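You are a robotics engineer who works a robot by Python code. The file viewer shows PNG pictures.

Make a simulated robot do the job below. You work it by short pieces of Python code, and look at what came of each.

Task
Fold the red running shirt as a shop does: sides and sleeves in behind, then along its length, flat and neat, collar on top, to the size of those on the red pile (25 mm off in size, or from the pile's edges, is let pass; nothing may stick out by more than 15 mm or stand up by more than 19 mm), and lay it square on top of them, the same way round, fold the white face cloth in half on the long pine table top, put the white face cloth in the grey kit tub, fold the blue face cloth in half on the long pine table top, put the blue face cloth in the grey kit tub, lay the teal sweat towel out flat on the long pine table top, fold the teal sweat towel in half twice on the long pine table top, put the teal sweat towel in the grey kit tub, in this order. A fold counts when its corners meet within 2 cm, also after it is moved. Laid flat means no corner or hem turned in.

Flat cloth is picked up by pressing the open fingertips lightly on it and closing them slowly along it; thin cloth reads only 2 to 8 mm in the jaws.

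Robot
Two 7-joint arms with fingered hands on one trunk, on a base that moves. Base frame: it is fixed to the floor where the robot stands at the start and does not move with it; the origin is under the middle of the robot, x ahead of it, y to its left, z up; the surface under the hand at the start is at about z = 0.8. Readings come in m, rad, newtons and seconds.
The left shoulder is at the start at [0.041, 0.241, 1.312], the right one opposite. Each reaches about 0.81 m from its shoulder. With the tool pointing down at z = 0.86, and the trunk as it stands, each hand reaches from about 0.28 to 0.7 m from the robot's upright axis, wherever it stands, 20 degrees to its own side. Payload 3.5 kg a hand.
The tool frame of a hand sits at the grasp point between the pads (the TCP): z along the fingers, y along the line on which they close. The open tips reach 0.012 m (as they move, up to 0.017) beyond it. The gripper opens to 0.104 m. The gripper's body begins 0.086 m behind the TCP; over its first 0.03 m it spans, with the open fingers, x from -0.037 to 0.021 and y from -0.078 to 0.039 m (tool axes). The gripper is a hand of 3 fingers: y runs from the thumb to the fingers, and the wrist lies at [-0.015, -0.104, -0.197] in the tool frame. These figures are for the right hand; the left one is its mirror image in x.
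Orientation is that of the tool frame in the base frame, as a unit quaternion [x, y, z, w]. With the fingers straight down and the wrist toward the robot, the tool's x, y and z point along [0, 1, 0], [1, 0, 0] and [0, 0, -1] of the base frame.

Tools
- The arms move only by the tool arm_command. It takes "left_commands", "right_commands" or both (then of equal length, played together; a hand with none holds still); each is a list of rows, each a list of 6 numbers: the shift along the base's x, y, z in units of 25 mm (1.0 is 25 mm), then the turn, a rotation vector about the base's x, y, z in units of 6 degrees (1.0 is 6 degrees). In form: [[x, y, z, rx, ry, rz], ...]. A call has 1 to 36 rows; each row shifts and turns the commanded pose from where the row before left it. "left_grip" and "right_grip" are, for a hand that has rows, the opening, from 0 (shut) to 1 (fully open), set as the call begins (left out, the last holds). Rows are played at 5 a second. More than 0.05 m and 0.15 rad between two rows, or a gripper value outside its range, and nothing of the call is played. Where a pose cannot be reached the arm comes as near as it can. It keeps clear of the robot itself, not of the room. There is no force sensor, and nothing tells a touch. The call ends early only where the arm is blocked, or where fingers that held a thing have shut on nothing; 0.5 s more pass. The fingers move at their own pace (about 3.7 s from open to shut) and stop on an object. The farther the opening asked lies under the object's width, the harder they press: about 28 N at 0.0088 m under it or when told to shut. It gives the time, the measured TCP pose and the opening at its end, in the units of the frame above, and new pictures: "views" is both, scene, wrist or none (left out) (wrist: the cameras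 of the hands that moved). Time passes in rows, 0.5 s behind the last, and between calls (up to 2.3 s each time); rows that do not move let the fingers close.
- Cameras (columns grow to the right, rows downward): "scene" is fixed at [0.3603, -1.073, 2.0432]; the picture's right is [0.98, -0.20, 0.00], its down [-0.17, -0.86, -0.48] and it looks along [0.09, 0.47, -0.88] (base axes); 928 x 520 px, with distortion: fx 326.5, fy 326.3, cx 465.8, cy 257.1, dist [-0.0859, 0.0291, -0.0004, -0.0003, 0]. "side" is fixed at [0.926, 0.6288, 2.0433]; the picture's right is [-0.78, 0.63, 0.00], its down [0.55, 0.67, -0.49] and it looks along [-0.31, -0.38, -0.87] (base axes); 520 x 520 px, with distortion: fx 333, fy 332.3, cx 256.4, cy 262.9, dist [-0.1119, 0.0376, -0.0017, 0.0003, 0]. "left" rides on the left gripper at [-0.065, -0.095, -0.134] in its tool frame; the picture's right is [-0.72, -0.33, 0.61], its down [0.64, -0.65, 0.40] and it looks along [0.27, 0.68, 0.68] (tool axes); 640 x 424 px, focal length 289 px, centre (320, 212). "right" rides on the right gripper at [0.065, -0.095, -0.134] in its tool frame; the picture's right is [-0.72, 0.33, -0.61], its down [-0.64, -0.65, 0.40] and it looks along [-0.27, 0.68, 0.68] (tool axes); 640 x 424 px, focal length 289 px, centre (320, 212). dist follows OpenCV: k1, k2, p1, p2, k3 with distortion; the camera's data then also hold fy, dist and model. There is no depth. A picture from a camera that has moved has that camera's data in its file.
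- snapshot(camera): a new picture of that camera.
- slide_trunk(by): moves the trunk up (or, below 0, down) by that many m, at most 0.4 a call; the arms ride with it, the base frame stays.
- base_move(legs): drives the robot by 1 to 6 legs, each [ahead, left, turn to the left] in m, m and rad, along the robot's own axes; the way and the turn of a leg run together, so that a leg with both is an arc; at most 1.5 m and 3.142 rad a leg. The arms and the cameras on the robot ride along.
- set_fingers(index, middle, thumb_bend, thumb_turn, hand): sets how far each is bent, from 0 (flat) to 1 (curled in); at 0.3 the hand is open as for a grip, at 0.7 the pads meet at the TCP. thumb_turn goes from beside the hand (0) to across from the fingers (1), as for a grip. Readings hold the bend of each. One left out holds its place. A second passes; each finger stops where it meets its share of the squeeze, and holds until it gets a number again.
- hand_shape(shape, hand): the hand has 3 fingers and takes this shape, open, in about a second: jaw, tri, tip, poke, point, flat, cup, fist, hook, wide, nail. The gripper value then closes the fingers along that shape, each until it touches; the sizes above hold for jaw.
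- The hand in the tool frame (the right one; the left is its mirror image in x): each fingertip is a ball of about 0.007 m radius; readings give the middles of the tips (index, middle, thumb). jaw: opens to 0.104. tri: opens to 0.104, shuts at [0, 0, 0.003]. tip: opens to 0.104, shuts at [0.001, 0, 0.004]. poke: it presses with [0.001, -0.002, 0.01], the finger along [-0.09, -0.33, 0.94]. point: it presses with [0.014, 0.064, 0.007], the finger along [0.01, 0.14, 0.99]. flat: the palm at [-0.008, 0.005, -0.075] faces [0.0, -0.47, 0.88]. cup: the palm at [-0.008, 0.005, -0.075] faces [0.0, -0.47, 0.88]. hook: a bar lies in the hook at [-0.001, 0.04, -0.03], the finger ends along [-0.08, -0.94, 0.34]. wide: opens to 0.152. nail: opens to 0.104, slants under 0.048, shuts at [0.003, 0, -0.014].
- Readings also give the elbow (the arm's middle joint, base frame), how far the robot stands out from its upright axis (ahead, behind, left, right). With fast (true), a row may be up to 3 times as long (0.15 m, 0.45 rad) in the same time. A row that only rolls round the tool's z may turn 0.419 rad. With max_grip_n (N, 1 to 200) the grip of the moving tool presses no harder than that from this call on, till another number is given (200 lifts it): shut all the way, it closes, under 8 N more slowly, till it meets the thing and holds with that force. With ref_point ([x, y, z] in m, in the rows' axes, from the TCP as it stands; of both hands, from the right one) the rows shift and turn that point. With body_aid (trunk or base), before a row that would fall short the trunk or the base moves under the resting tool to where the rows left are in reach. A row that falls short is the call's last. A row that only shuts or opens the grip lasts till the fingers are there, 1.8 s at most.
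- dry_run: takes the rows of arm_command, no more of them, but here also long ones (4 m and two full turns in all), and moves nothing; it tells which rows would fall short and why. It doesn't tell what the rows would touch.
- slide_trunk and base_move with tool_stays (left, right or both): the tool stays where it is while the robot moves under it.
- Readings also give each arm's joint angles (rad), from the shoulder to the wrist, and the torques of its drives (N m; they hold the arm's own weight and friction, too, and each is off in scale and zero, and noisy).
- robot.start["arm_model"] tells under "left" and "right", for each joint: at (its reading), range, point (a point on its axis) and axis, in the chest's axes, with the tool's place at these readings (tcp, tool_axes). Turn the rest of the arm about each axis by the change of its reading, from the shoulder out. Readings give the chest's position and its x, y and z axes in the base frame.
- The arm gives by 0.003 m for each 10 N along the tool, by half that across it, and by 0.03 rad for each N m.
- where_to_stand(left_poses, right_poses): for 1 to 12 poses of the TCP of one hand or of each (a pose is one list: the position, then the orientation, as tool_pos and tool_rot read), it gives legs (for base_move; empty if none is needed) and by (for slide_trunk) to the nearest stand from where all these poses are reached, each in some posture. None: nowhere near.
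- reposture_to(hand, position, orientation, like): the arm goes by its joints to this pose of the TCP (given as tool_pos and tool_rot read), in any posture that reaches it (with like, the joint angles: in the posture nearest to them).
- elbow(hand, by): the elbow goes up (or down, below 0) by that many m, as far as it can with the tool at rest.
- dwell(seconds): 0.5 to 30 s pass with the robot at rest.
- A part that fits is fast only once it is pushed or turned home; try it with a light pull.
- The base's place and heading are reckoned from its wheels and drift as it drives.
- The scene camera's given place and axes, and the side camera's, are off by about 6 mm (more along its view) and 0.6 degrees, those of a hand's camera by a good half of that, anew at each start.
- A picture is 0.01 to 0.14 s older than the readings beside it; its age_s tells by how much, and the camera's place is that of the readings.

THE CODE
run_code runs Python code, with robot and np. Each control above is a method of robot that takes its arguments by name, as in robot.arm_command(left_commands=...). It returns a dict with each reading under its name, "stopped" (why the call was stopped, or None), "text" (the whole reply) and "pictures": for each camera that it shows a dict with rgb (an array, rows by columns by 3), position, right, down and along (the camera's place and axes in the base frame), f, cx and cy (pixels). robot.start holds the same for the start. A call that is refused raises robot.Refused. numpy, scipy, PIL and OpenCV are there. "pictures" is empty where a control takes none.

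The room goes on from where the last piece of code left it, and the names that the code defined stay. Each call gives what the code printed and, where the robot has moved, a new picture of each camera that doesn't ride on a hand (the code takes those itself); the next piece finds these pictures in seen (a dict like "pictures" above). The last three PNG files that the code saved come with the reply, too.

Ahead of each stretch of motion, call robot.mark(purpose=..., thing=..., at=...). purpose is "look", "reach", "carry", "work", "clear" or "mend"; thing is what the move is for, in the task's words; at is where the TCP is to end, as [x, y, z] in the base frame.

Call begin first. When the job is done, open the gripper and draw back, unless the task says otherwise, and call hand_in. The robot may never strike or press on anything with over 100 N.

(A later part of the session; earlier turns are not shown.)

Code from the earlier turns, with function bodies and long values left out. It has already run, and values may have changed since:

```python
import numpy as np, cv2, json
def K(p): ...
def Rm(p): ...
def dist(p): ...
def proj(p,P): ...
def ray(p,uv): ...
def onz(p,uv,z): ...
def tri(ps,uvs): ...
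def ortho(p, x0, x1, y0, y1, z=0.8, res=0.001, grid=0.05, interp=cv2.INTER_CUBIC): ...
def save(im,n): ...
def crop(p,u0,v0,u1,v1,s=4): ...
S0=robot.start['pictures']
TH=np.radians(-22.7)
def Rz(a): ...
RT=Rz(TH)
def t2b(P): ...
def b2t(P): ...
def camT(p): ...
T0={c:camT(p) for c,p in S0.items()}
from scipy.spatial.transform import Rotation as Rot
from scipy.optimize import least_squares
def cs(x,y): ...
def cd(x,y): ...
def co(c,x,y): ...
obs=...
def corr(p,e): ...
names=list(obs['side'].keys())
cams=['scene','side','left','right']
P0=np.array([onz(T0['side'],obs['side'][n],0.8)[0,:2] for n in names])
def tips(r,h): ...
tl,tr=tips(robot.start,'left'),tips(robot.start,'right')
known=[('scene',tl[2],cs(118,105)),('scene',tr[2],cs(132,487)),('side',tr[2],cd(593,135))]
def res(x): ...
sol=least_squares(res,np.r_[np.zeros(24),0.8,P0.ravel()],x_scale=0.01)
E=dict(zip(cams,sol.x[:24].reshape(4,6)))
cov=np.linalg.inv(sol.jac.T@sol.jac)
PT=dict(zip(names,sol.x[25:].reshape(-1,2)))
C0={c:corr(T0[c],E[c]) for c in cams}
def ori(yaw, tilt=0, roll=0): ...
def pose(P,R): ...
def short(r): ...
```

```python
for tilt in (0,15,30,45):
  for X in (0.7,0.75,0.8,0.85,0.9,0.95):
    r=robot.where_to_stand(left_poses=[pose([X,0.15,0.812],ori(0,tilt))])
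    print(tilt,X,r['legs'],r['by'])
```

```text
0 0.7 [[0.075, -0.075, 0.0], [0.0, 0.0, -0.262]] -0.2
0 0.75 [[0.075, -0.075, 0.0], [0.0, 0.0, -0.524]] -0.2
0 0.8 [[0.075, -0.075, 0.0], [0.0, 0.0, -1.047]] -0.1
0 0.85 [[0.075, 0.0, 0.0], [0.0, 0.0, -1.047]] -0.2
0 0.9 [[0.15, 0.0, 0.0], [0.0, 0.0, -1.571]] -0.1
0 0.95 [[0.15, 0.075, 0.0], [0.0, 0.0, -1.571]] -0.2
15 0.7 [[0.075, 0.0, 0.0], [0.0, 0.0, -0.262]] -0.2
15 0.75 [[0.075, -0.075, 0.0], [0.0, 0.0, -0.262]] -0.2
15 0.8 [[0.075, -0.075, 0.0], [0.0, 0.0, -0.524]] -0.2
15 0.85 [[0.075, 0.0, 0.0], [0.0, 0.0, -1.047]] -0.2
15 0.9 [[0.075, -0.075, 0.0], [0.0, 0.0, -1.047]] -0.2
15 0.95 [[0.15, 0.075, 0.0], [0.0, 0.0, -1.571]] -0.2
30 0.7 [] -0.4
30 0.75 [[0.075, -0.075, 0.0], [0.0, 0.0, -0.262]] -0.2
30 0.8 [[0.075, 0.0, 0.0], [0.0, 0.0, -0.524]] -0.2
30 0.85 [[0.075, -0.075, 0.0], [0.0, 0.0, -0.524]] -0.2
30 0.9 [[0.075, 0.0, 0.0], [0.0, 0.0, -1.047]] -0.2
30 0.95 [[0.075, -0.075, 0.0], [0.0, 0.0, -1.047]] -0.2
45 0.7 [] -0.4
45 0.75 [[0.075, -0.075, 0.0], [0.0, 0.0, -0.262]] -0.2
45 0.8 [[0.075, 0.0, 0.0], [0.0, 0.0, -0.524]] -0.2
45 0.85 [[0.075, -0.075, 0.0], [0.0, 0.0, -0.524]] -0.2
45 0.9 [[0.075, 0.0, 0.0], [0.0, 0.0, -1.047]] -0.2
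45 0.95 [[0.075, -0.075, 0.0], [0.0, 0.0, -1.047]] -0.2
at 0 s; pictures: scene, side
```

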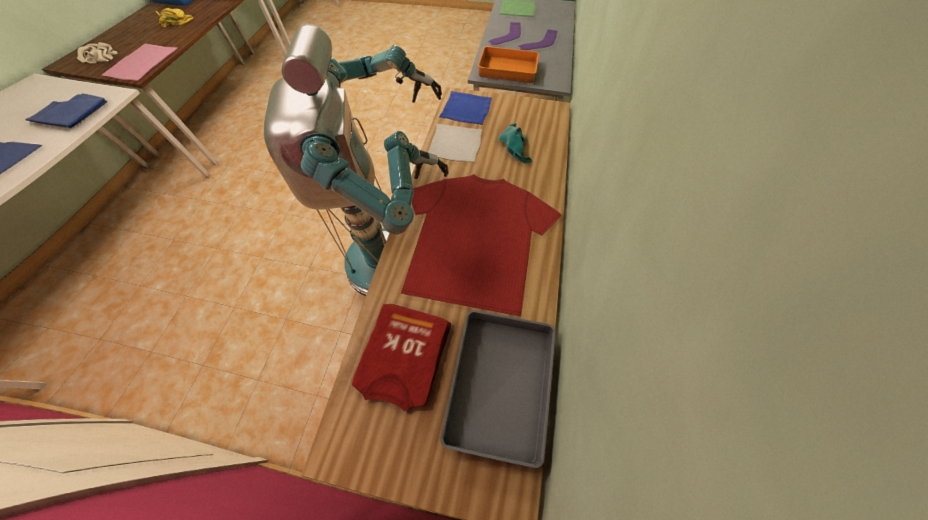

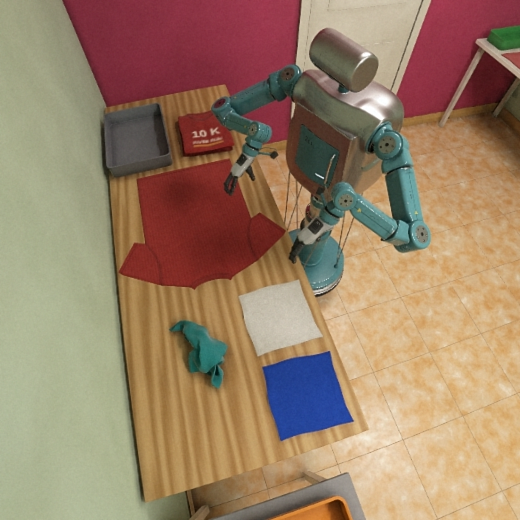

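```python
AM=robot.start['arm_model']
def rotm(a,t):
    x,y,z=a;c,s=np.cos(t),np.sin(t);C=1-c
    return np.array([[c+x*x*C,x*y*C-z*s,x*z*C+y*s],[y*x*C+z*s,c+y*y*C,y*z*C-x*s],[z*x*C-y*s,z*y*C+x*s,c+z*z*C]])
AMn={h:dict(at=np.array(m['at']),pt=np.array(m['point']),ax=np.array(m['axis'])/np.linalg.norm(m['axis'],axis=1,keepdims=True),tcp=np.array(m['tcp']),R=Rot.from_matrix(np.array(m['tool_axes']).T).as_matrix(),rg=np.array(m['range'])) for h,m in AM.items()}
def fk(h,q):
    m=AMn[h];R=np.eye(3);t=np.zeros(3);pts=[];axs=[]
    for i in range(7):
        p=R@m['pt'][i]+t;a=R@m['ax'][i];pts.append(p);axs.append(a)
        Ri=rotm(a,q[i]-m['at'][i]);R=Ri@R;t=Ri@(t-p)+p
    return R@m['tcp']+t,R@m['R'],np.array(pts),np.array(axs)
def ik(h,P,R,q0,it=80,mg=0.05):
    q=np.array(q0,float);rg=AMn[h]['rg']
    for _ in range(it):
        p,Rc,pts,axs=fk(h,q)
        e=np.r_[P-p,0.25*Rot.from_matrix(R@Rc.T).as_rotvec()]
        if np.linalg.norm(e)<3e-4:break
        J=np.vstack([np.cross(axs,p-pts).T,0.25*axs.T])
        for k in range(2):
            dq=J.T@np.linalg.solve(J@J.T+4e-4*np.eye(6),e)
            bad=((q<=rg[:,0]+mg+1e-6)&(dq<0))|((q>=rg[:,1]-mg-1e-6)&(dq>0))
            if not bad.any():break
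            J[:,bad]=0
        dq*=min(1,0.3/max(1e-9,np.abs(dq).max()))
        q=np.clip(q+dq,rg[:,0]+mg,rg[:,1]-mg)
    return q,float(np.linalg.norm(e))
RC0=np.array(robot.start['chest axes']).T
def chest(st):
    X,Y,hd,dz=st;Rh=Rz(np.radians(hd))
    return np.array([X,Y,0])+Rh@np.array([0.022,0,1.3131+dz]),Rh@RC0
def test(st,h,poses,q0=None,show=True):
    c,Rc=chest(st);q=AMn[h]['at'] if q0 is None else q0;out=[]
    for P,R in poses:
        q,e=ik(h,Rc.T@(np.array(P)-c),Rc.T@R,q)
        pts=fk(h,q)[2];out.append(e)
        if show:print(h,np.round(P,3),'err %.4f'%e,np.round(q,2),'elb',np.round(c+Rc@pts[3],2))
    return out
for st in [(0.0,-0.13,0,-0.12),(0.03,-0.13,0,-0.1)]:
    print(st)
    test(st,'left',[([0.275,0.12,0.815],ori(0)),([0.48,0.12,1.0],ori(0)),([0.69,0.12,0.83],ori(0))])
    test(st,'right',[([0.40,-0.38,0.815],ori(0)),([0.48,-0.38,0.9],ori(0)),([0.57,-0.38,0.83],ori(0))])
print(robot.where_to_stand(left_poses=[pose([0.275,0.12,0.815],ori(0)),pose([0.69,0.12,0.83],ori(0))],right_poses=[pose([0.4,-0.38,0.815],ori(0)),pose([0.57,-0.38,0.83],ori(0))])['text'])
save(crop(S0['right'],0,60,330,424,3),'a')
save(crop(S0['left'],290,70,520,370,4),'b')
```

```text
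(0.0, -0.13, 0, -0.12)
left [0.275 0.12  0.815] err 0.0252 [-0.17  1.09 -0.6   2.46  0.06 -1.19  1.15] elb [0.03 0.37 1.04]
left [0.48 0.12 1.  ] err 0.0001 [ 0.84  0.79 -0.55  2.12  0.75 -1.72  0.76] elb [0.22 0.31 1.05]
left [0.69 0.12 0.83] err 0.0001 [ 1.11  0.26 -0.74  0.64  0.6  -0.89  0.25] elb [0.31 0.17 1.06]
right [ 0.4   -0.38   0.815] err 0.0003 [ 0.74  1.1  -1.25  2.21  0.35 -1.16  1.28] elb [ 0.15 -0.63  1.07]
right [ 0.48 -0.38  0.9 ] err 0.0000 [ 1.01  1.01 -1.15  2.06  0.68 -1.27  1.05] elb [ 0.2  -0.61  1.09]
right [ 0.57 -0.38  0.83] err 0.0001 [ 1.01  0.76 -1.2   1.55  0.65 -1.03  0.88] elb [ 0.24 -0.56  1.06]
(0.03, -0.13, 0, -0.1)
left [0.275 0.12  0.815] err 0.0237 [-0.34  1.09 -0.6   2.46 -0.14 -1.12  1.24] elb [0.03 0.37 1.06]
left [0.48 0.12 1.  ] err 0.0000 [ 0.73  0.85 -0.53  2.24  0.73 -1.7   0.82] elb [0.22 0.33 1.06]
left [0.69 0.12 0.83] err 0.0001 [ 0.97  0.35 -0.74  0.91  0.54 -0.95  0.36] elb [0.31 0.2  1.05]
right [ 0.4   -0.38   0.815] err 0.0000 [ 0.67  1.13 -1.3   2.26  0.22 -1.15  1.36] elb [ 0.17 -0.63  1.09]
right [ 0.48 -0.38  0.9 ] err 0.0000 [ 0.94  1.06 -1.19  2.16  0.6  -1.25  1.14] elb [ 0.21 -0.62  1.11]
right [ 0.57 -0.38  0.83] err 0.0001 [ 0.95  0.82 -1.23  1.65  0.58 -1.02  0.98] elb [ 0.25 -0.57  1.08]
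legs: [[0.075, -0.075, 0.0], [0.0, 0.0, -0.524]]
by: 0.0
at 0 s; pictures: scene, side, a.png, b.png
```

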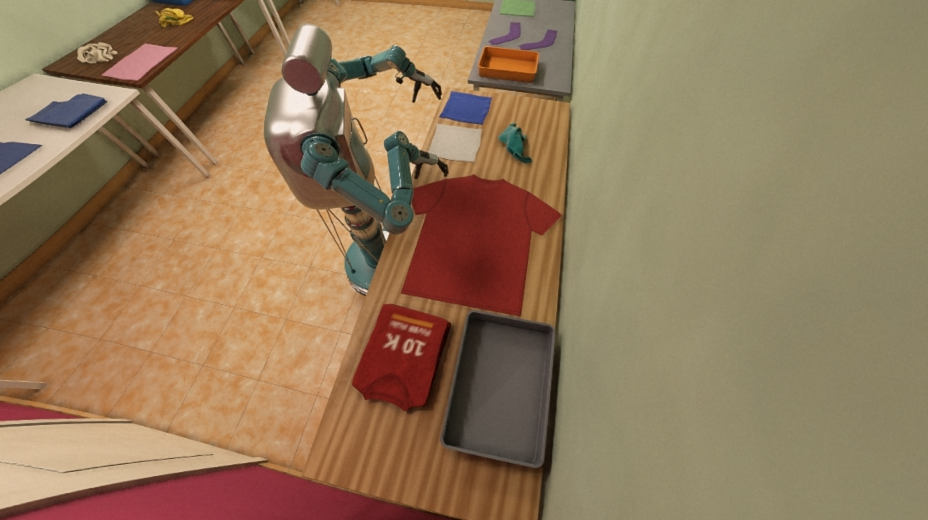

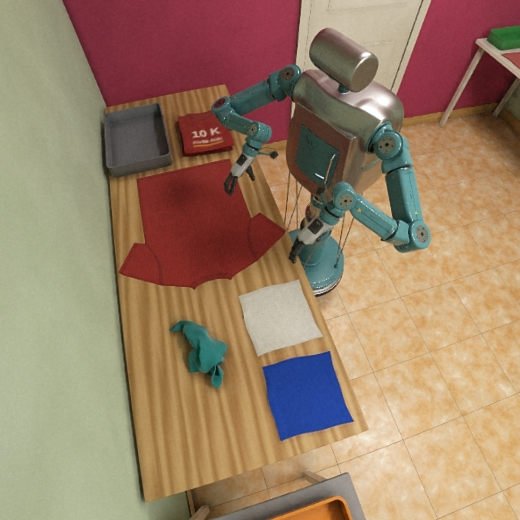

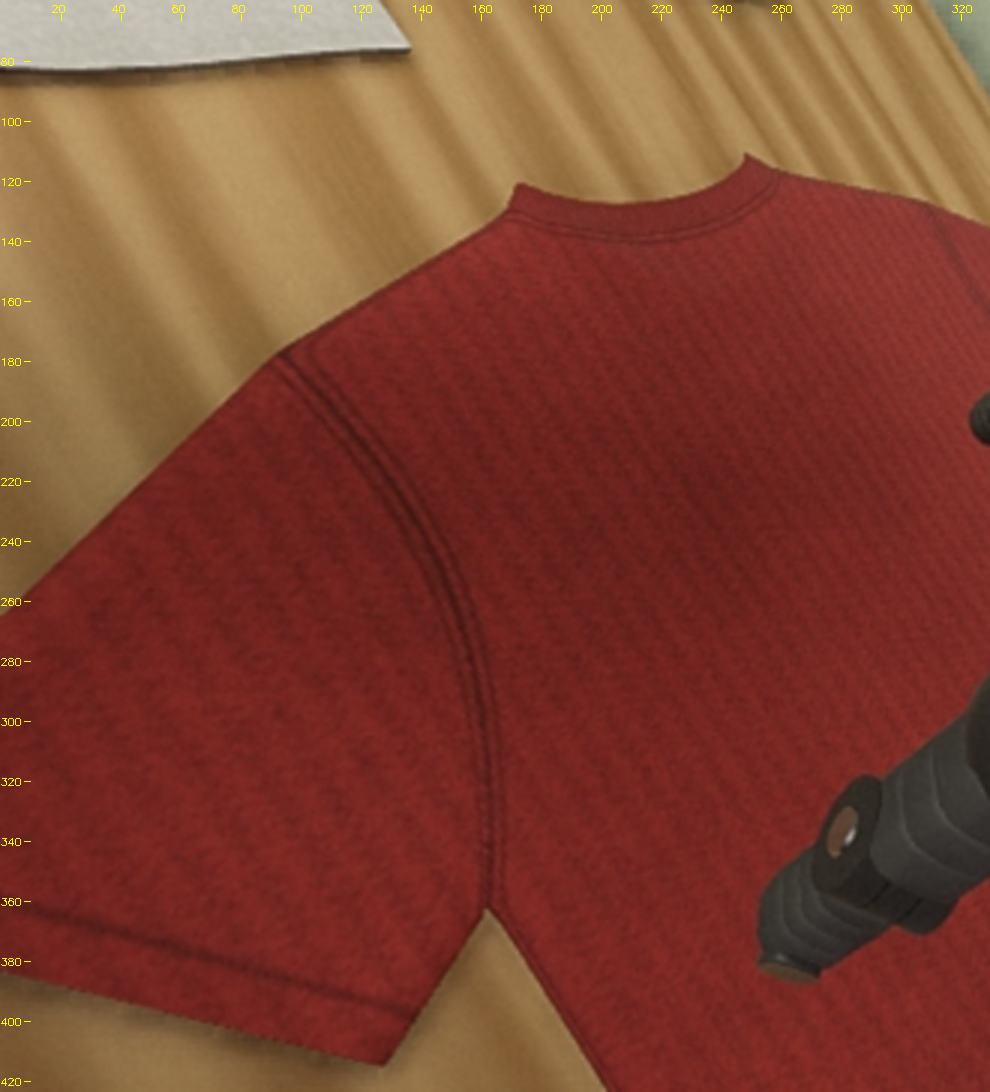

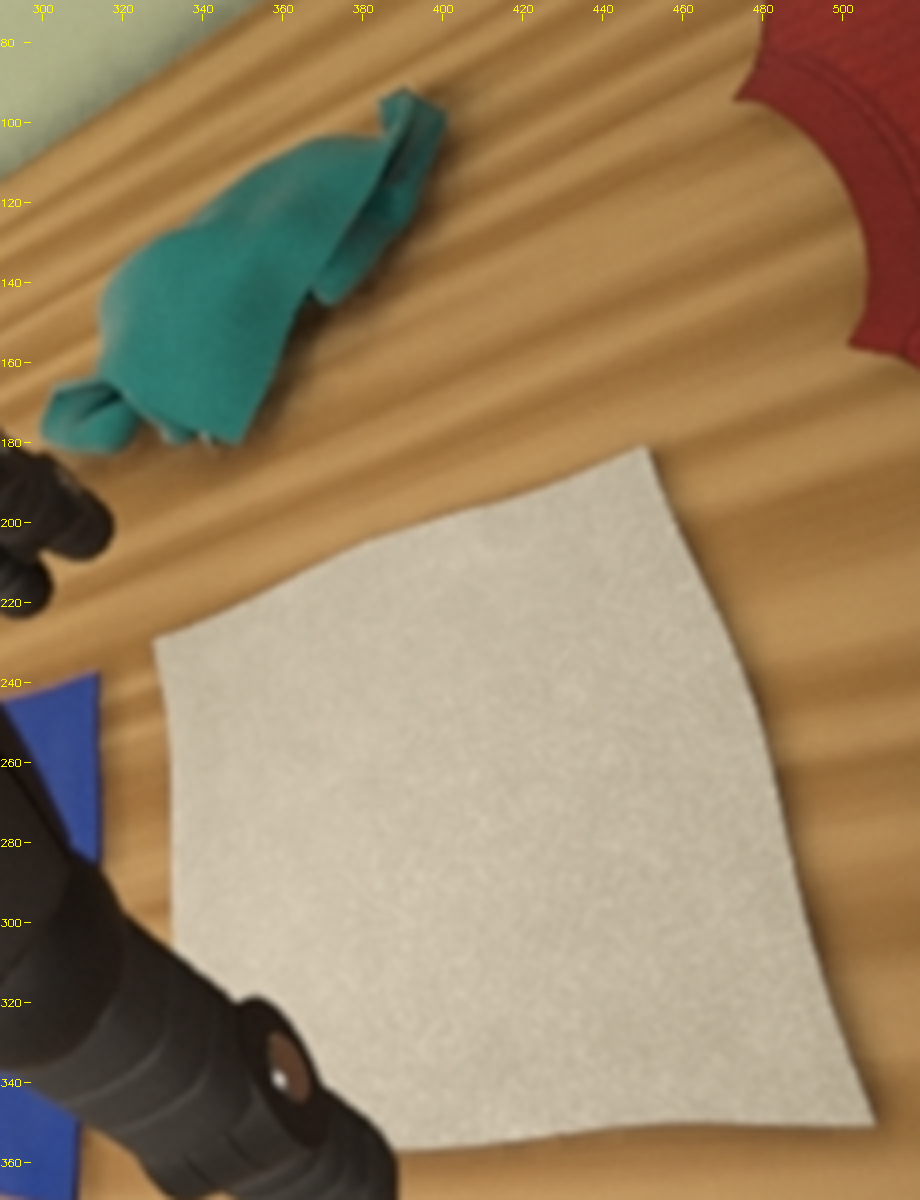

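```python
def margin(st,h,poses):
    c,Rc=chest(st);sh=c+Rc@np.array([0.02,0.2405*(1 if h=='left' else -1),0])
    wr=np.array([0.015*(1 if h=='left' else -1),-0.104,-0.197])
    d=np.array([np.linalg.norm(np.array(P)+R@wr-sh) for P,R in poses])
    return min(d.min()-0.25,0.578-d.max())
def arc(P0,P1,hgt,n):
    P0=np.array(P0,float);P1=np.array(P1,float)
    return [P0+(P1-P0)*(1-np.cos(a))/2+np.array([0,0,hgt*np.sin(a)**1.3]) for a in np.linspace(0,np.pi-1e-9,n)]
best=[]
for yaw in (0,-20):
  pl=[(p,ori(yaw)) for p in arc([0.28,0.12,0.815],[0.70,0.12,0.83],0.15,11)]
  pr=[(p,ori(0)) for p in arc([0.40,-0.385,0.815],[0.58,-0.385,0.83],0.065,11)]
  for X in np.arange(-0.05,0.08,0.025):
    for Y in np.arange(-0.3,0.06,0.05):
      for hd in (-10,0,10,22.7):
        for dz in (0,-0.05,-0.1,-0.15,-0.2):
            st=(X,Y,hd,dz);best.append((min(margin(st,'left',pl),margin(st,'right',pr)),yaw,np.round(st,3)))
best.sort(key=lambda t:-t[0])
for b in best[:10]:print(b)
for b in [b for b in best if b[2][3]==0][:6]:print(b)
```

```text
(np.float64(0.028714593220542817), -20, array([  0.075,  -0.3  , -10.   ,  -0.1  ]))
(np.float64(0.01970831025408326), 0, array([  0.05,  -0.3 , -10.  ,  -0.05]))
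(np.float64(0.018223958468504553), -20, array([  0.05,  -0.3 , -10.  ,  -0.15]))
(np.float64(0.01699144037964706), -20, array([  0.075,  -0.3  , -10.   ,  -0.05 ]))
(np.float64(0.016605706936816622), 0, array([  0.075,  -0.3  , -10.   ,   0.   ]))
(np.float64(0.016088972658187928), 0, array([  0.075,  -0.3  , -10.   ,  -0.05 ]))
(np.float64(0.015585097905557843), -20, array([  0.05,  -0.25, -10.  ,  -0.05]))
(np.float64(0.015527536263198916), 0, array([  0.05,   0.05, -10.  ,   0.  ]))
(np.float64(0.015126323228603855), -20, array([  0.05,  -0.3 , -10.  ,  -0.1 ]))
(np.float64(0.014886486366500529), -20, array([  0.025,  -0.3  , -10.   ,  -0.2  ]))
(np.float64(0.016605706936816622), 0, array([  0.075,  -0.3  , -10.   ,   0.   ]))
(np.float64(0.015527536263198916), 0, array([  0.05,   0.05, -10.  ,   0.  ]))
(np.float64(0.01300942480156897), -20, array([  0.075,  -0.25 , -10.   ,   0.   ]))
(np.float64(0.01263294634647516), 0, array([  0.05,  -0.25, -10.  ,   0.  ]))
(np.float64(0.011833477849491847), 0, array([  0.075,  -0.25 , -10.   ,   0.   ]))
(np.float64(0.00794803773471281), -20, array([  0.075,  -0.2  , -10.   ,   0.   ]))
at 0 s; pictures: none, as the robot has not moved
```

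```python
H=('left','right')
last=robot.start; CMD={}
def meas(r,h): return b2t(r[h+'_tool_pos']),RT.T@Rot.from_quat(r[h+'_tool_rot']).as_matrix()
def sync(r,hs=H):
    for h in hs: CMD[h]=meas(r,h)
sync(last)
def stand(r=None):
    r=r or last;x,y,a=r['robot x, y, heading'];p=b2t([x,y,0])
    return (p[0],p[1],np.degrees(a-TH),r['chest position'][2]-1.3131)
def rep(r,hs=H,tq=False):
    print('t',r['time'],'stopped',r['stopped'],'stand',np.round(stand(r),3))
    for h in hs:
        P,R=meas(r,h);e=Rot.from_matrix(R@CMD[h][1].T).as_rotvec()
        print(' ',h,np.round(P,4),'d(mm)',np.round((P-CMD[h][0])*1000,1),'drot',np.round(np.degrees(e),1),'w',r[h+'_grip_width'],'tipz',np.round(tips(r,h)[:,2]-0.007,4),'q',np.round(r[h+'_joint angles'],2))
        if tq: print('    tq',r[h+'_joint torques'],'tips',r[h+'_fingertips'],'bend',r[h+'_bend'])
def leg_to(X,Y,hd):
    s=stand();d=Rz(-np.radians(s[2]))@np.array([X-s[0],Y-s[1],0]);th=np.radians(hd-s[2])
    if abs(th)>1e-4:
        V=np.array([[np.sin(th),-(1-np.cos(th))],[1-np.cos(th),np.sin(th)]])/th;d=np.linalg.solve(V,d[:2])
    return [float(d[0]),float(d[1]),float(th)]
def mark(purpose,thing,P): robot.mark(purpose=purpose,thing=thing,at=[round(float(v),3) for v in t2b(P)])
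def drive(X,Y,hd,**kw):
    global last
    last=robot.base_move(legs=[leg_to(X,Y,hd)],**kw);sync(last);rep(last);return last
def trunk(by,**kw):
    global last
    last=robot.slide_trunk(by=by,**kw);sync(last);rep(last);print(last['chest position'],last['chest axes']);return last
def snap(c):
    r=robot.snapshot(camera=c);return corr(camT(r['pictures'][c]),E[c])
st=(0.065,-0.22,-10,0)
A=arc([0.28,0.12,0.815],[0.70,0.12,0.83],0.15,9)
test(st,'left',[(p,ori(-20,t)) for p,t in zip(A,[0,-5,-8,-5,0,3,5,5,5])])
test(st,'right',[(p,ori(0)) for p in arc([0.40,-0.385,0.815],[0.58,-0.385,0.83],0.065,5)])
mark('reach','red running shirt',[0.28,0.12,0.815])
drive(0.065,-0.22,-10)
W={c:snap(c) for c in cams}
save(np.hstack([W['left']['rgb'],W['right']['rgb']]),'a')
save(np.vstack([ortho(W[c],0.2,1.05,-0.9,0.7,z=0.804,res=0.0012) for c in H]),'b')
```

```text
left [0.28  0.12  0.815] err 0.0001 [-0.52  1.47 -0.92  2.09 -0.97 -0.69  2.14] elb [0.19 0.31 1.26]
left [0.296 0.12  0.859] err 0.0002 [-0.48  1.66 -0.89  2.26 -0.71 -0.67  2.03] elb [0.22 0.3  1.31]
left [0.342 0.12  0.913] err 0.0000 [-0.42  1.89 -0.77  2.37 -0.41 -0.57  1.99] elb [0.25 0.29 1.37]
left [0.41  0.12  0.955] err 0.0000 [-0.36  2.03 -0.63  2.32 -0.27 -0.43  2.03] elb [0.26 0.27 1.41]
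left [0.49  0.12  0.972] err 0.0000 [-0.47  2.03 -0.37  2.14 -0.16 -0.31  2.01] elb [0.28 0.27 1.41]
left [0.57  0.12  0.961] err 0.0000 [-0.84  2.04  0.05  1.86 -0.11 -0.2   2.01] elb [0.32 0.25 1.37]
left [0.638 0.12  0.923] err 0.0180 [-1.1   2.28  0.12  1.6  -0.83 -0.25  2.95] elb [0.38 0.2  1.37]
left [0.684 0.12  0.872] err 0.1005 [-1.1   2.23  0.18  1.47 -0.89 -0.13  2.95] elb [0.37 0.21 1.36]
left [0.7  0.12 0.83] err 0.1466 [-1.1   2.22  0.17  1.46 -0.9  -0.13  2.95] elb [0.37 0.21 1.36]
right [ 0.4   -0.385  0.815] err 0.0000 [ 0.65  0.63 -1.53  1.9  -0.02 -1.17  1.4 ] elb [ 0.18 -0.64  1.1 ]
right [ 0.426 -0.385  0.859] err 0.0001 [ 0.74  0.63 -1.48  1.97  0.11 -1.24  1.33] elb [ 0.2  -0.65  1.11]
right [ 0.49  -0.385  0.887] err 0.0002 [ 0.87  0.56 -1.42  1.84  0.28 -1.21  1.23] elb [ 0.24 -0.63  1.13]
right [ 0.554 -0.385  0.869] err 0.0002 [ 0.93  0.43 -1.41  1.52  0.36 -1.05  1.13] elb [ 0.27 -0.6   1.13]
right [ 0.58  -0.385  0.83 ] err 0.0002 [ 0.92  0.32 -1.43  1.25  0.36 -0.89  1.08] elb [ 0.28 -0.57  1.12]
t 2.3 stopped None stand [ 0.066 -0.225 -9.672  0.   ]
  left [ 0.5389 -0.0274  1.1195] d(mm) [0. 0. 0.] drot [0. 0. 0.] w 0.1037 tipz [1.1093 1.1077 1.1101] q [ 0.72  0.96 -0.47  2.3   0.85 -1.68  0.84]
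  right [ 0.427  -0.4172  1.0531] d(mm) [0. 0. 0.] drot [0. 0. 0.] w 0.1035 tipz [1.0434 1.0421 1.0445] q [ 1.01  0.69 -1.18  2.38  0.55 -1.8   1.36]
at 2 s; pictures: scene, side, a.png, b.png
```

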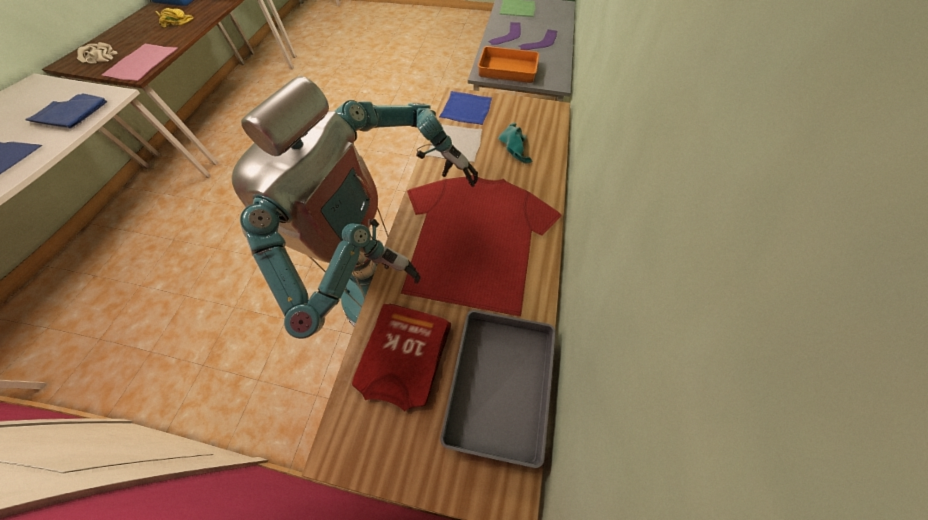

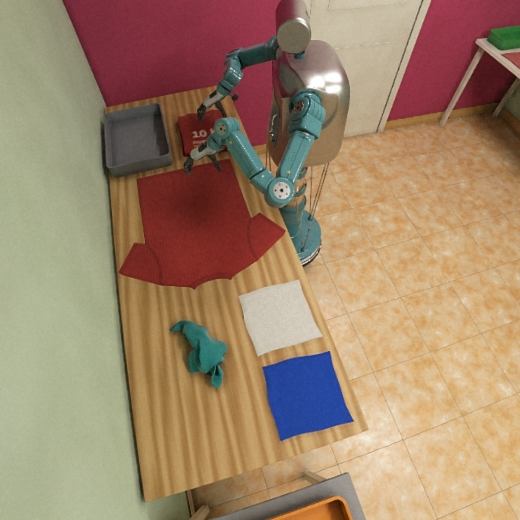

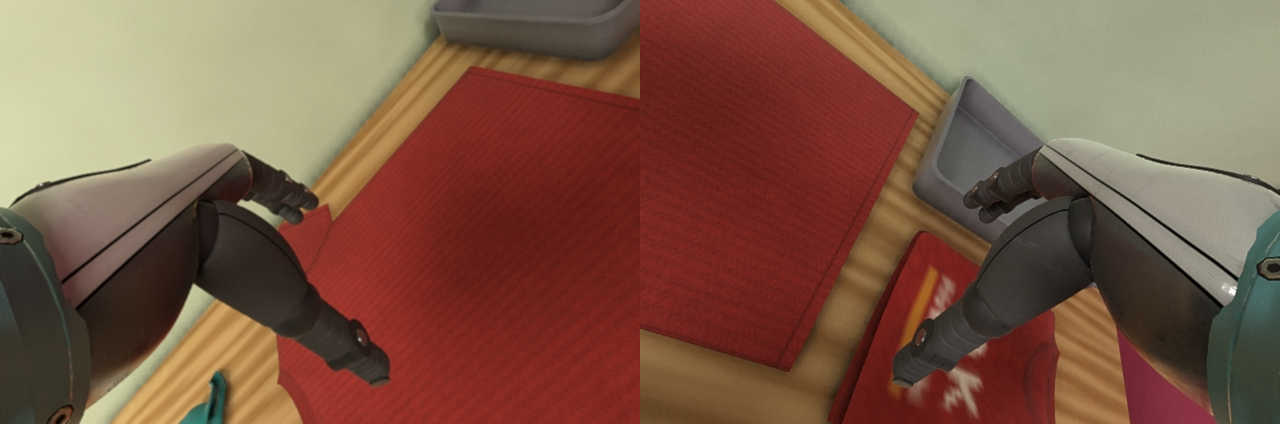

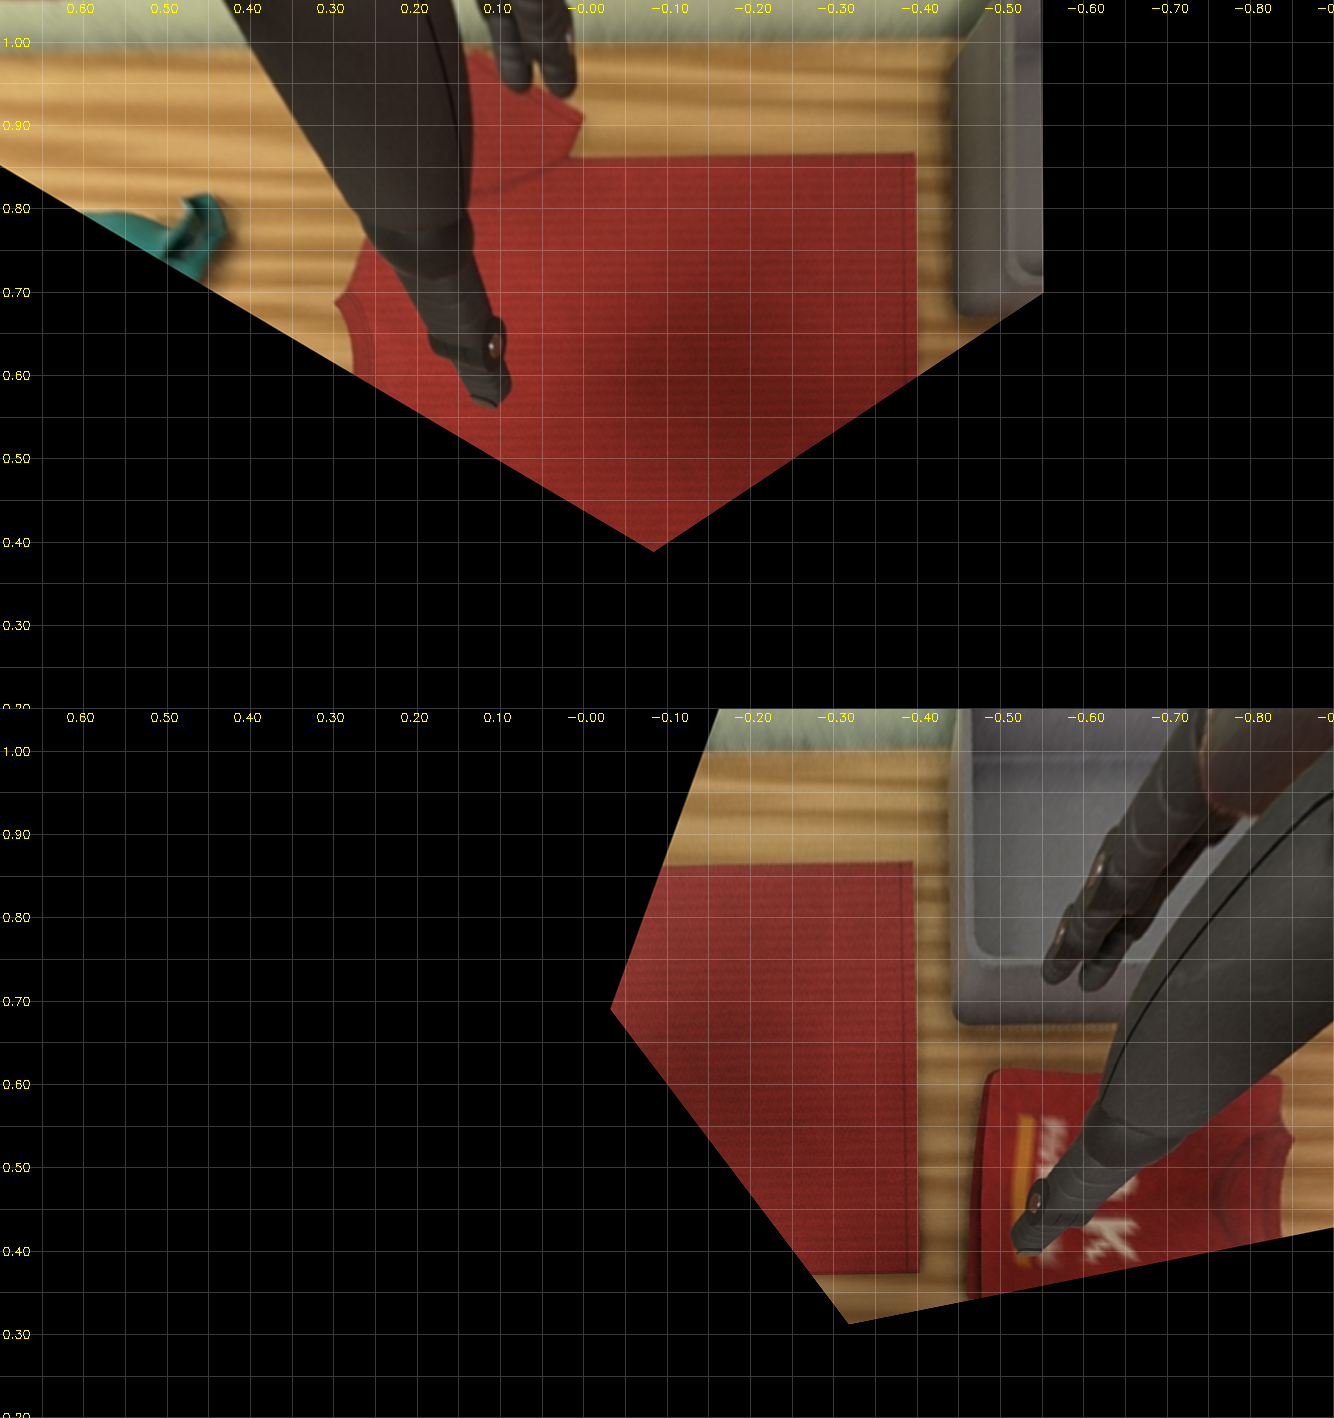

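```python
RT0=RT.copy();TH0=TH;TOFF=np.zeros(3)
def t2b(P): return np.asarray(P,float)@RT.T+TOFF
def b2t(P): return (np.asarray(P,float)-TOFF)@RT
def camT(p,fixed=False):
    q=dict(p);R,t=(RT0,np.zeros(3)) if fixed else (RT,TOFF)
    q['position']=(np.asarray(p['position'])-t)@R
    for k in('right','down','along'): q[k]=np.asarray(p[k])@R
    return q
def getcam(p,c): return corr(camT(p,c in('scene','side')),E[c])
def snap(c): return getcam(robot.snapshot(camera=c)['pictures'][c],c)
def register(world,now):
    # world: true table coords; now: the same points as the hand cameras put them at present
    global RT,TH,TOFF
    A=np.array(world,float);B=np.array(now,float);a=A-A.mean(0);b=B-B.mean(0)
    th=np.arctan2((a[:,0]*b[:,1]-a[:,1]*b[:,0]).sum(),(a*b).sum());R=Rz(th)
    t=np.r_[B.mean(0),0]-R@np.r_[A.mean(0),0]
    print('reg',np.degrees(th),t,'res',np.round((A@R[:2,:2].T+t[:2]-B)*1000,1).tolist())
    TOFF=TOFF+RT@t;RT=RT@R;TH=TH+th
    for h in H: CMD[h]=(R.T@(CMD[h][0]-t),R.T@CMD[h][1])
def po(x,y): return (1.05-y*.0012,0.7-x*.0012)
register([PT[k] for k in('fh','fh','nh','cf','fsl','fa')],[po(915,153),po(913,862-709),po(919,1272-709),po(334,302),po(584,117),po(568,158)])
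from scipy.spatial.transform import Slerp
from scipy.interpolate import PchipInterpolator
def seg(A,B,n,ease=True):
    s=np.arange(1,n+1)/n
    if ease: s=s*s*(3-2*s)*0.7+0.3*s
    sl=Slerp([0,1],Rot.from_matrix([A[1],B[1]]))
    return [(np.array(A[0])+(np.array(B[0])-np.array(A[0]))*u,sl(min(u,1)).as_matrix()) for u in s]
def spline(A,wps):
    # wps: (P,R,rows); smooth through the way points
    ts=np.r_[0,np.cumsum([w[2] for w in wps])];Ps=np.array([A[0]]+[w[0] for w in wps],float)
    f=PchipInterpolator(np.r_[-1,ts,ts[-1]+1],np.vstack([Ps[0],Ps,Ps[-1]]));sl=Slerp(ts,Rot.from_matrix([A[1]]+[w[1] for w in wps]))
    return [(f(t),sl(t).as_matrix()) for t in range(1,int(ts[-1])+1)]
def rows(h,path):
    P,R=CMD[h];out=[]
    for P2,R2 in path:
        out.append([float(v) for v in list(RT@(np.array(P2)-P)/0.025)+list(RT@Rot.from_matrix(R2@R.T).as_rotvec()/np.radians(6))]);P,R=np.array(P2),R2
    return out
def mk(L,R):
    n=max(len(L or []),len(R or []));kw={}
    for h,p in zip(H,(L,R)):
        if p: kw[h+'_commands']=rows(h,list(p)+[p[-1]]*(n-len(p)))
    return kw
def dry(L=None,R=None):
    r=robot.dry_run(**mk(L,R));print(r['text']);return r
def go(L=None,R=None,lg=None,rg=None,tq=False,quiet=False,**kw):
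    global last,W
    k=mk(L,R);k.update(kw)
    if lg is not None:k['left_grip']=lg
    if rg is not None:k['right_grip']=rg
    last=robot.arm_command(**k)
    for h,p in zip(H,(L,R)):
        if p: CMD[h]=(np.array(p[-1][0],float),p[-1][1])
    if not quiet or last['stopped']: rep(last,[h for h,p in zip(H,(L,R)) if p],tq)
    if last['stopped']: print(last['text'][:500]);sync(last);raise RuntimeError('stopped')
    for c,p in last['pictures'].items(): W[c]=getcam(p,c)
    return last
L=[([0.28,0.12,0.86],ori(-10))]+[(p,ori(-10,t)) for p,t in zip(A,[0,-5,-8,-5,0,3,5,5,5])]
R=[([0.40,-0.385,0.86],ori(0))]+[(p,ori(0)) for p in arc([0.40,-0.385,0.815],[0.58,-0.385,0.83],0.065,9)]
dry(L,R)
```

```text
reg 0.6567049362285269 [-0.00311211 -0.00607385  0.        ] res [[0.2, 1.5], [0.2, -0.9], [-1.3, -0.8], [-1.8, 2.7], [0.3, -0.2], [2.5, -2.3]]
left hand would fall short: row 1, 2, 3, 4 (row 1: joint 4 at its end (1 is at the shoulder); short by 0.294 m and 0.0 rad; another posture of the arm reaches the last pose; with body_aid the robot looks for a place from which the rows are in reach)
left fingertips at the last pose, as now bent (base frame): [[0.735, -0.192, 0.832], [0.745, -0.178, 0.831], [0.639, -0.125, 0.823]]
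right fingertips at the last pose, as now bent (base frame): [[0.444, -0.595, 0.827], [0.439, -0.611, 0.826], [0.334, -0.557, 0.828]]
at 2 s; pictures: scene, side
```

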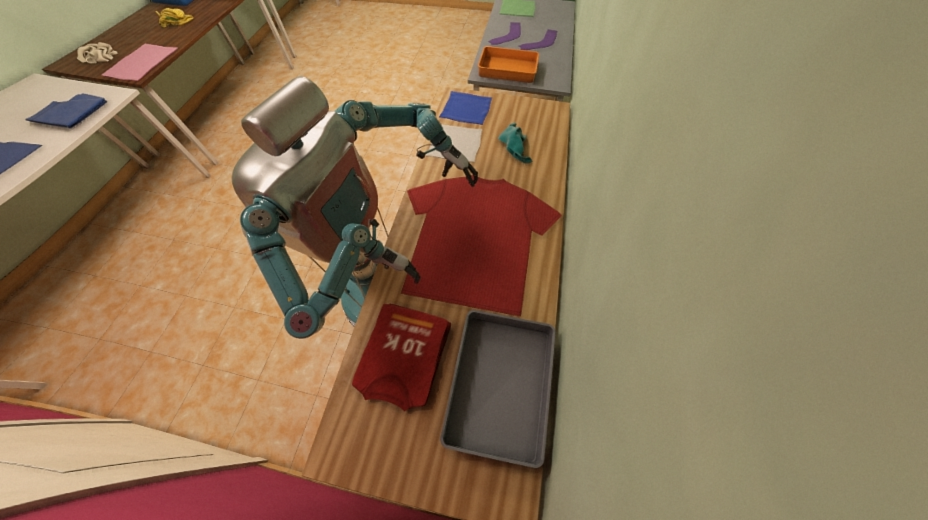

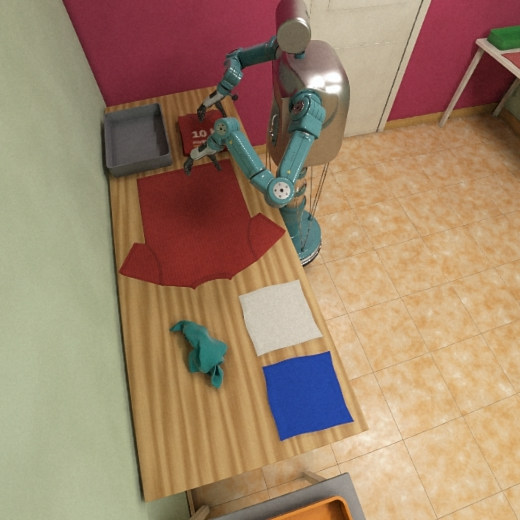

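```python
def foldpath(P0,P1,hgt,n,p=1.0):
    P0=np.array(P0,float);P1=np.array(P1,float);s=np.arange(1,n+1)/n;s=0.5*s+0.5*s*s*(3-2*s)
    return [P0+(P1-P0)*u+np.array([0,0,hgt*max(0,np.sin(np.pi*u))**p]) for u in s]
for yaw in (0,-15):
    F=foldpath([0.29,0.12,0.815],[0.70,0.12,0.83],0.15,12)
    L=spline(CMD['left'],[([0.47,0.06,0.93],ori(yaw/2),6),([0.275,0.12,0.85],ori(yaw),6)])+[([0.275,0.12,0.815],ori(yaw))]+[(p,ori(yaw,t)) for p,t in zip(F,[0,-3,-6,-8,-8,-4,0,0,0,3,5,5])]
    print([round(margin(stand(),'left',[l]),3) for l in L])
    dry(L,None)
```

```text
[np.float64(0.037), np.float64(0.031), np.float64(0.027), np.float64(0.029), np.float64(0.036), np.float64(0.041), np.float64(0.038), np.float64(0.033), np.float64(0.031), np.float64(0.035), np.float64(0.041), np.float64(0.044), np.float64(0.076), np.float64(0.057), np.float64(0.035), np.float64(0.022), np.float64(0.026), np.float64(0.043), np.float64(0.064), np.float64(0.093), np.float64(0.136), np.float64(0.147), np.float64(0.109), np.float64(0.073), np.float64(0.044)]
every row is in reach
left fingertips at the last pose, as now bent (base frame): [[0.74, -0.183, 0.832], [0.748, -0.167, 0.831], [0.635, -0.133, 0.822]]
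[np.float64(0.038), np.float64(0.032), np.float64(0.029), np.float64(0.033), np.float64(0.041), np.float64(0.046), np.float64(0.045), np.float64(0.041), np.float64(0.041), np.float64(0.045), np.float64(0.053), np.float64(0.057), np.float64(0.087), np.float64(0.07), np.float64(0.048), np.float64(0.036), np.float64(0.039), np.float64(0.057), np.float64(0.079), np.float64(0.109), np.float64(0.151), np.float64(0.132), np.float64(0.094), np.float64(0.058), np.float64(0.029)]
every row is in reach
left fingertips at the last pose, as now bent (base frame): [[0.732, -0.195, 0.832], [0.743, -0.182, 0.831], [0.642, -0.12, 0.822]]
at 2 s; pictures: scene, side
```

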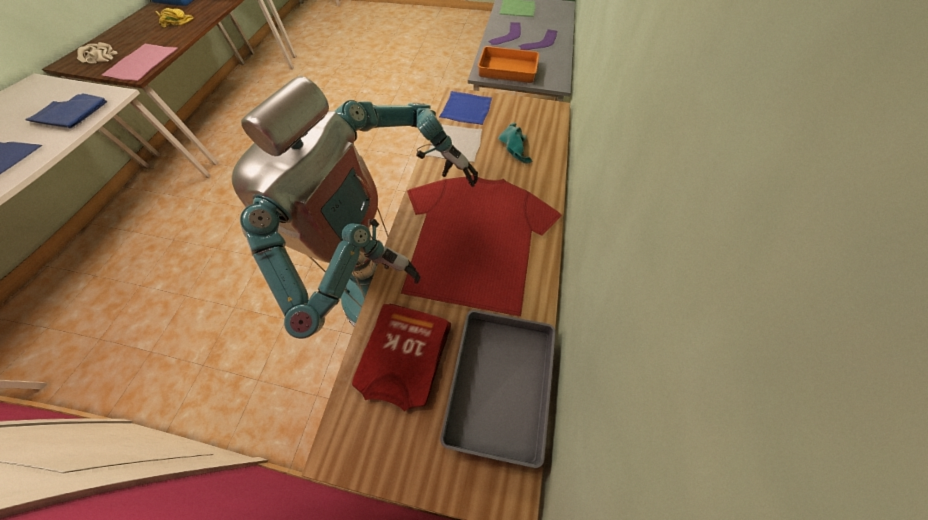

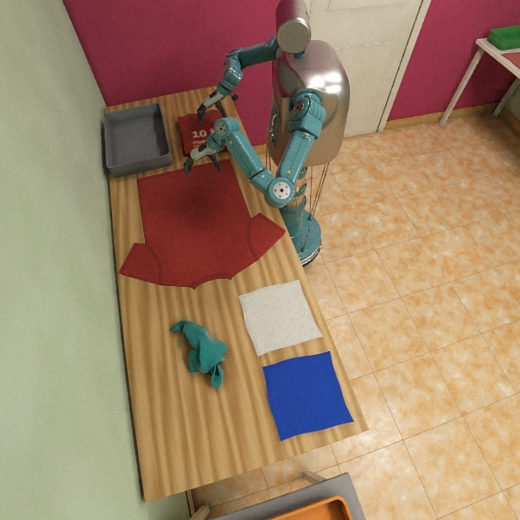

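```python
mark('reach','red running shirt',[0.278,0.121,0.83])
L=spline(CMD['left'],[([0.47,0.06,0.93],ori(-5),7),([0.278,0.121,0.832],ori(-10),8)])
R=seg(CMD['right'],([0.404,-0.383,0.832],ori(0)),15)
go(L,R,lg=0.4,rg=0.4,tq=True,views='wrist')
def pair(): return np.hstack([W['left']['rgb'],W['right']['rgb']])
def zoomtcp(h,s=3,hw=110,hh=85):
    uv=proj(W[h],meas(last,h)[0])[0].astype(int);u0=max(0,uv[0]-hw);v0=int(np.clip(uv[1]-hh,0,424-2*hh))
    return crop(W[h],u0,v0,u0+2*hw,v0+2*hh,s)
def near(h,d=0.12,z=0.804,res=0.0004,P=None):
    P=meas(last,h)[0] if P is None else P
    return ortho(W[h],P[0]-d,P[0]+d-1e-6,P[1]-d,P[1]+d-1e-6,z=z,res=res,grid=0.02)
save(pair(),'a');save(np.hstack([near('left'),near('right')]),'b')
```

```text
t 5.8 stopped None stand [  0.067  -0.22  -10.329   0.   ]
  left [0.2775 0.1211 0.8322] d(mm) [-0.5  0.1  0.2] drot [-0.2 -0.1 -0.3] w 0.0419 tipz [0.8211 0.8213 0.8226] q [-0.82  1.47 -0.64  2.18 -0.87 -0.83  2.15]
    tq [-0.77, 4.14, 0.99, 3.27, -0.41, -0.35, 0.09] tips [[-0.0058, 0.0284, 0.0042], [0.0114, 0.0278, 0.0039], [0.0, -0.0276, 0.0025]] bend [0.54, 0.54, 0.53, 1.0]
  right [ 0.4046 -0.3831  0.8319] d(mm) [ 0.6 -0.1 -0.1] drot [ 0.1  0.3 -0.1] w 0.04 tipz [0.8202 0.8214 0.8219] q [ 0.68  0.63 -1.51  1.94  0.02 -1.2   1.37]
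    tq [7.6, 1.68, 3.41, 4.35, -0.47, 0.14, 0.01] tips [[0.0056, 0.0275, 0.0045], [-0.0106, 0.0279, 0.0033], [-0.0004, -0.03, 0.0032]] bend [0.54, 0.54, 0.54, 1.0]
at 6 s; pictures: scene, side, a.png, b.png
```

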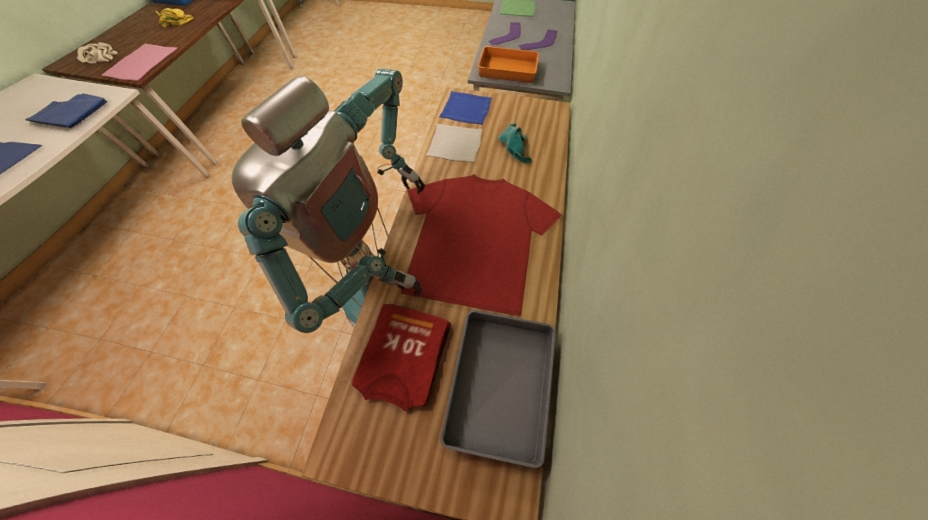

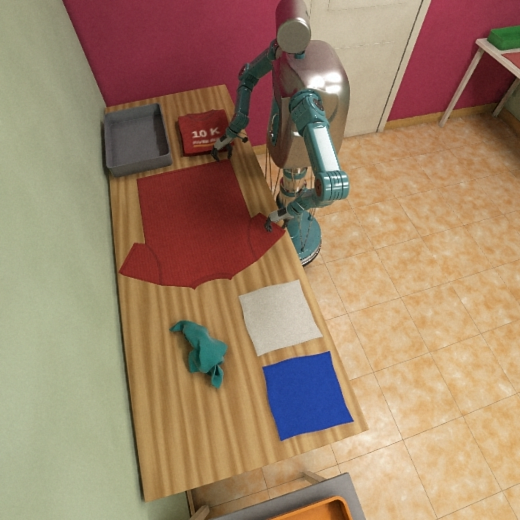

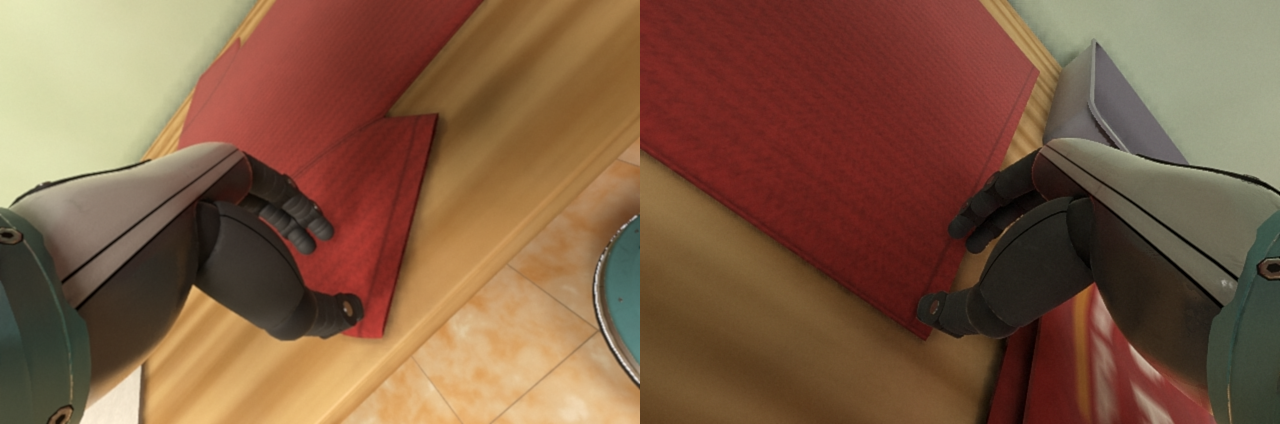

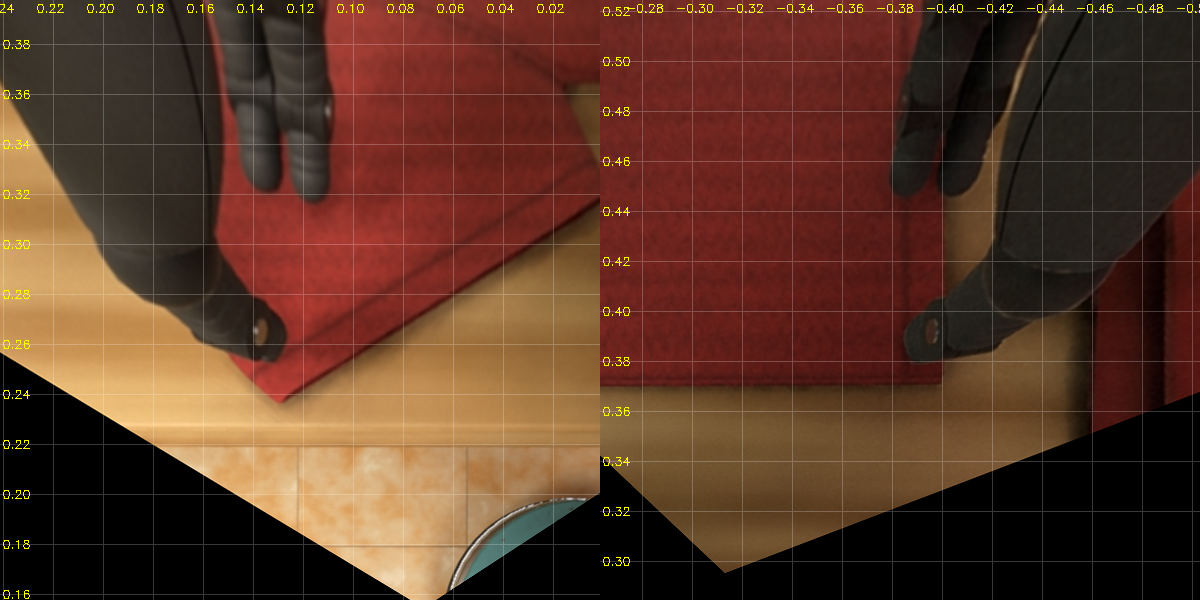

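```python
def at(h,dx=0,dy=0,dz=0,z=None):
    P=CMD[h][0]+np.array([dx,dy,dz])
    if z is not None:P[2]=z
    return (P,CMD[h][1])
mark('reach','red running shirt',[0.278,0.121,0.813])
go(seg(CMD['left'],at('left',z=0.8135),4),seg(CMD['right'],at('right',z=0.8135),4),tq=True,views='wrist')
save(np.hstack([zoomtcp('left'),zoomtcp('right')]),'a')
```

```text
t 6.8 stopped None stand [  0.067  -0.22  -10.329   0.   ]
  left [0.2785 0.1213 0.8135] d(mm) [0.5 0.3 0. ] drot [-0.2 -0.1 -0.3] w 0.0419 tipz [0.8024 0.8026 0.8047] q [-0.78  1.38 -0.64  2.11 -0.87 -0.77  2.1 ]
    tq [-0.84, 4.06, 0.62, 3.02, -0.49, -0.32, 0.17] tips [[-0.0058, 0.0284, 0.0042], [0.0114, 0.0278, 0.0039], [-0.0001, -0.0284, 0.0017]] bend [0.54, 0.54, 0.53, 1.0]
  right [ 0.4048 -0.3828  0.8143] d(mm) [0.8 0.2 0.8] drot [ 0.1  0.1 -0.1] w 0.0398 tipz [0.8028 0.8039 0.8041] q [ 0.65  0.61 -1.52  1.88 -0.01 -1.16  1.39]
    tq [5.92, 1.38, 2.61, 4.0, -0.25, 0.16, 0.06] tips [[0.0056, 0.0275, 0.0045], [-0.0106, 0.0279, 0.0033], [-0.0004, -0.03, 0.0032]] bend [0.54, 0.54, 0.54, 1.0]
at 7 s; pictures: scene, side, a.png
```

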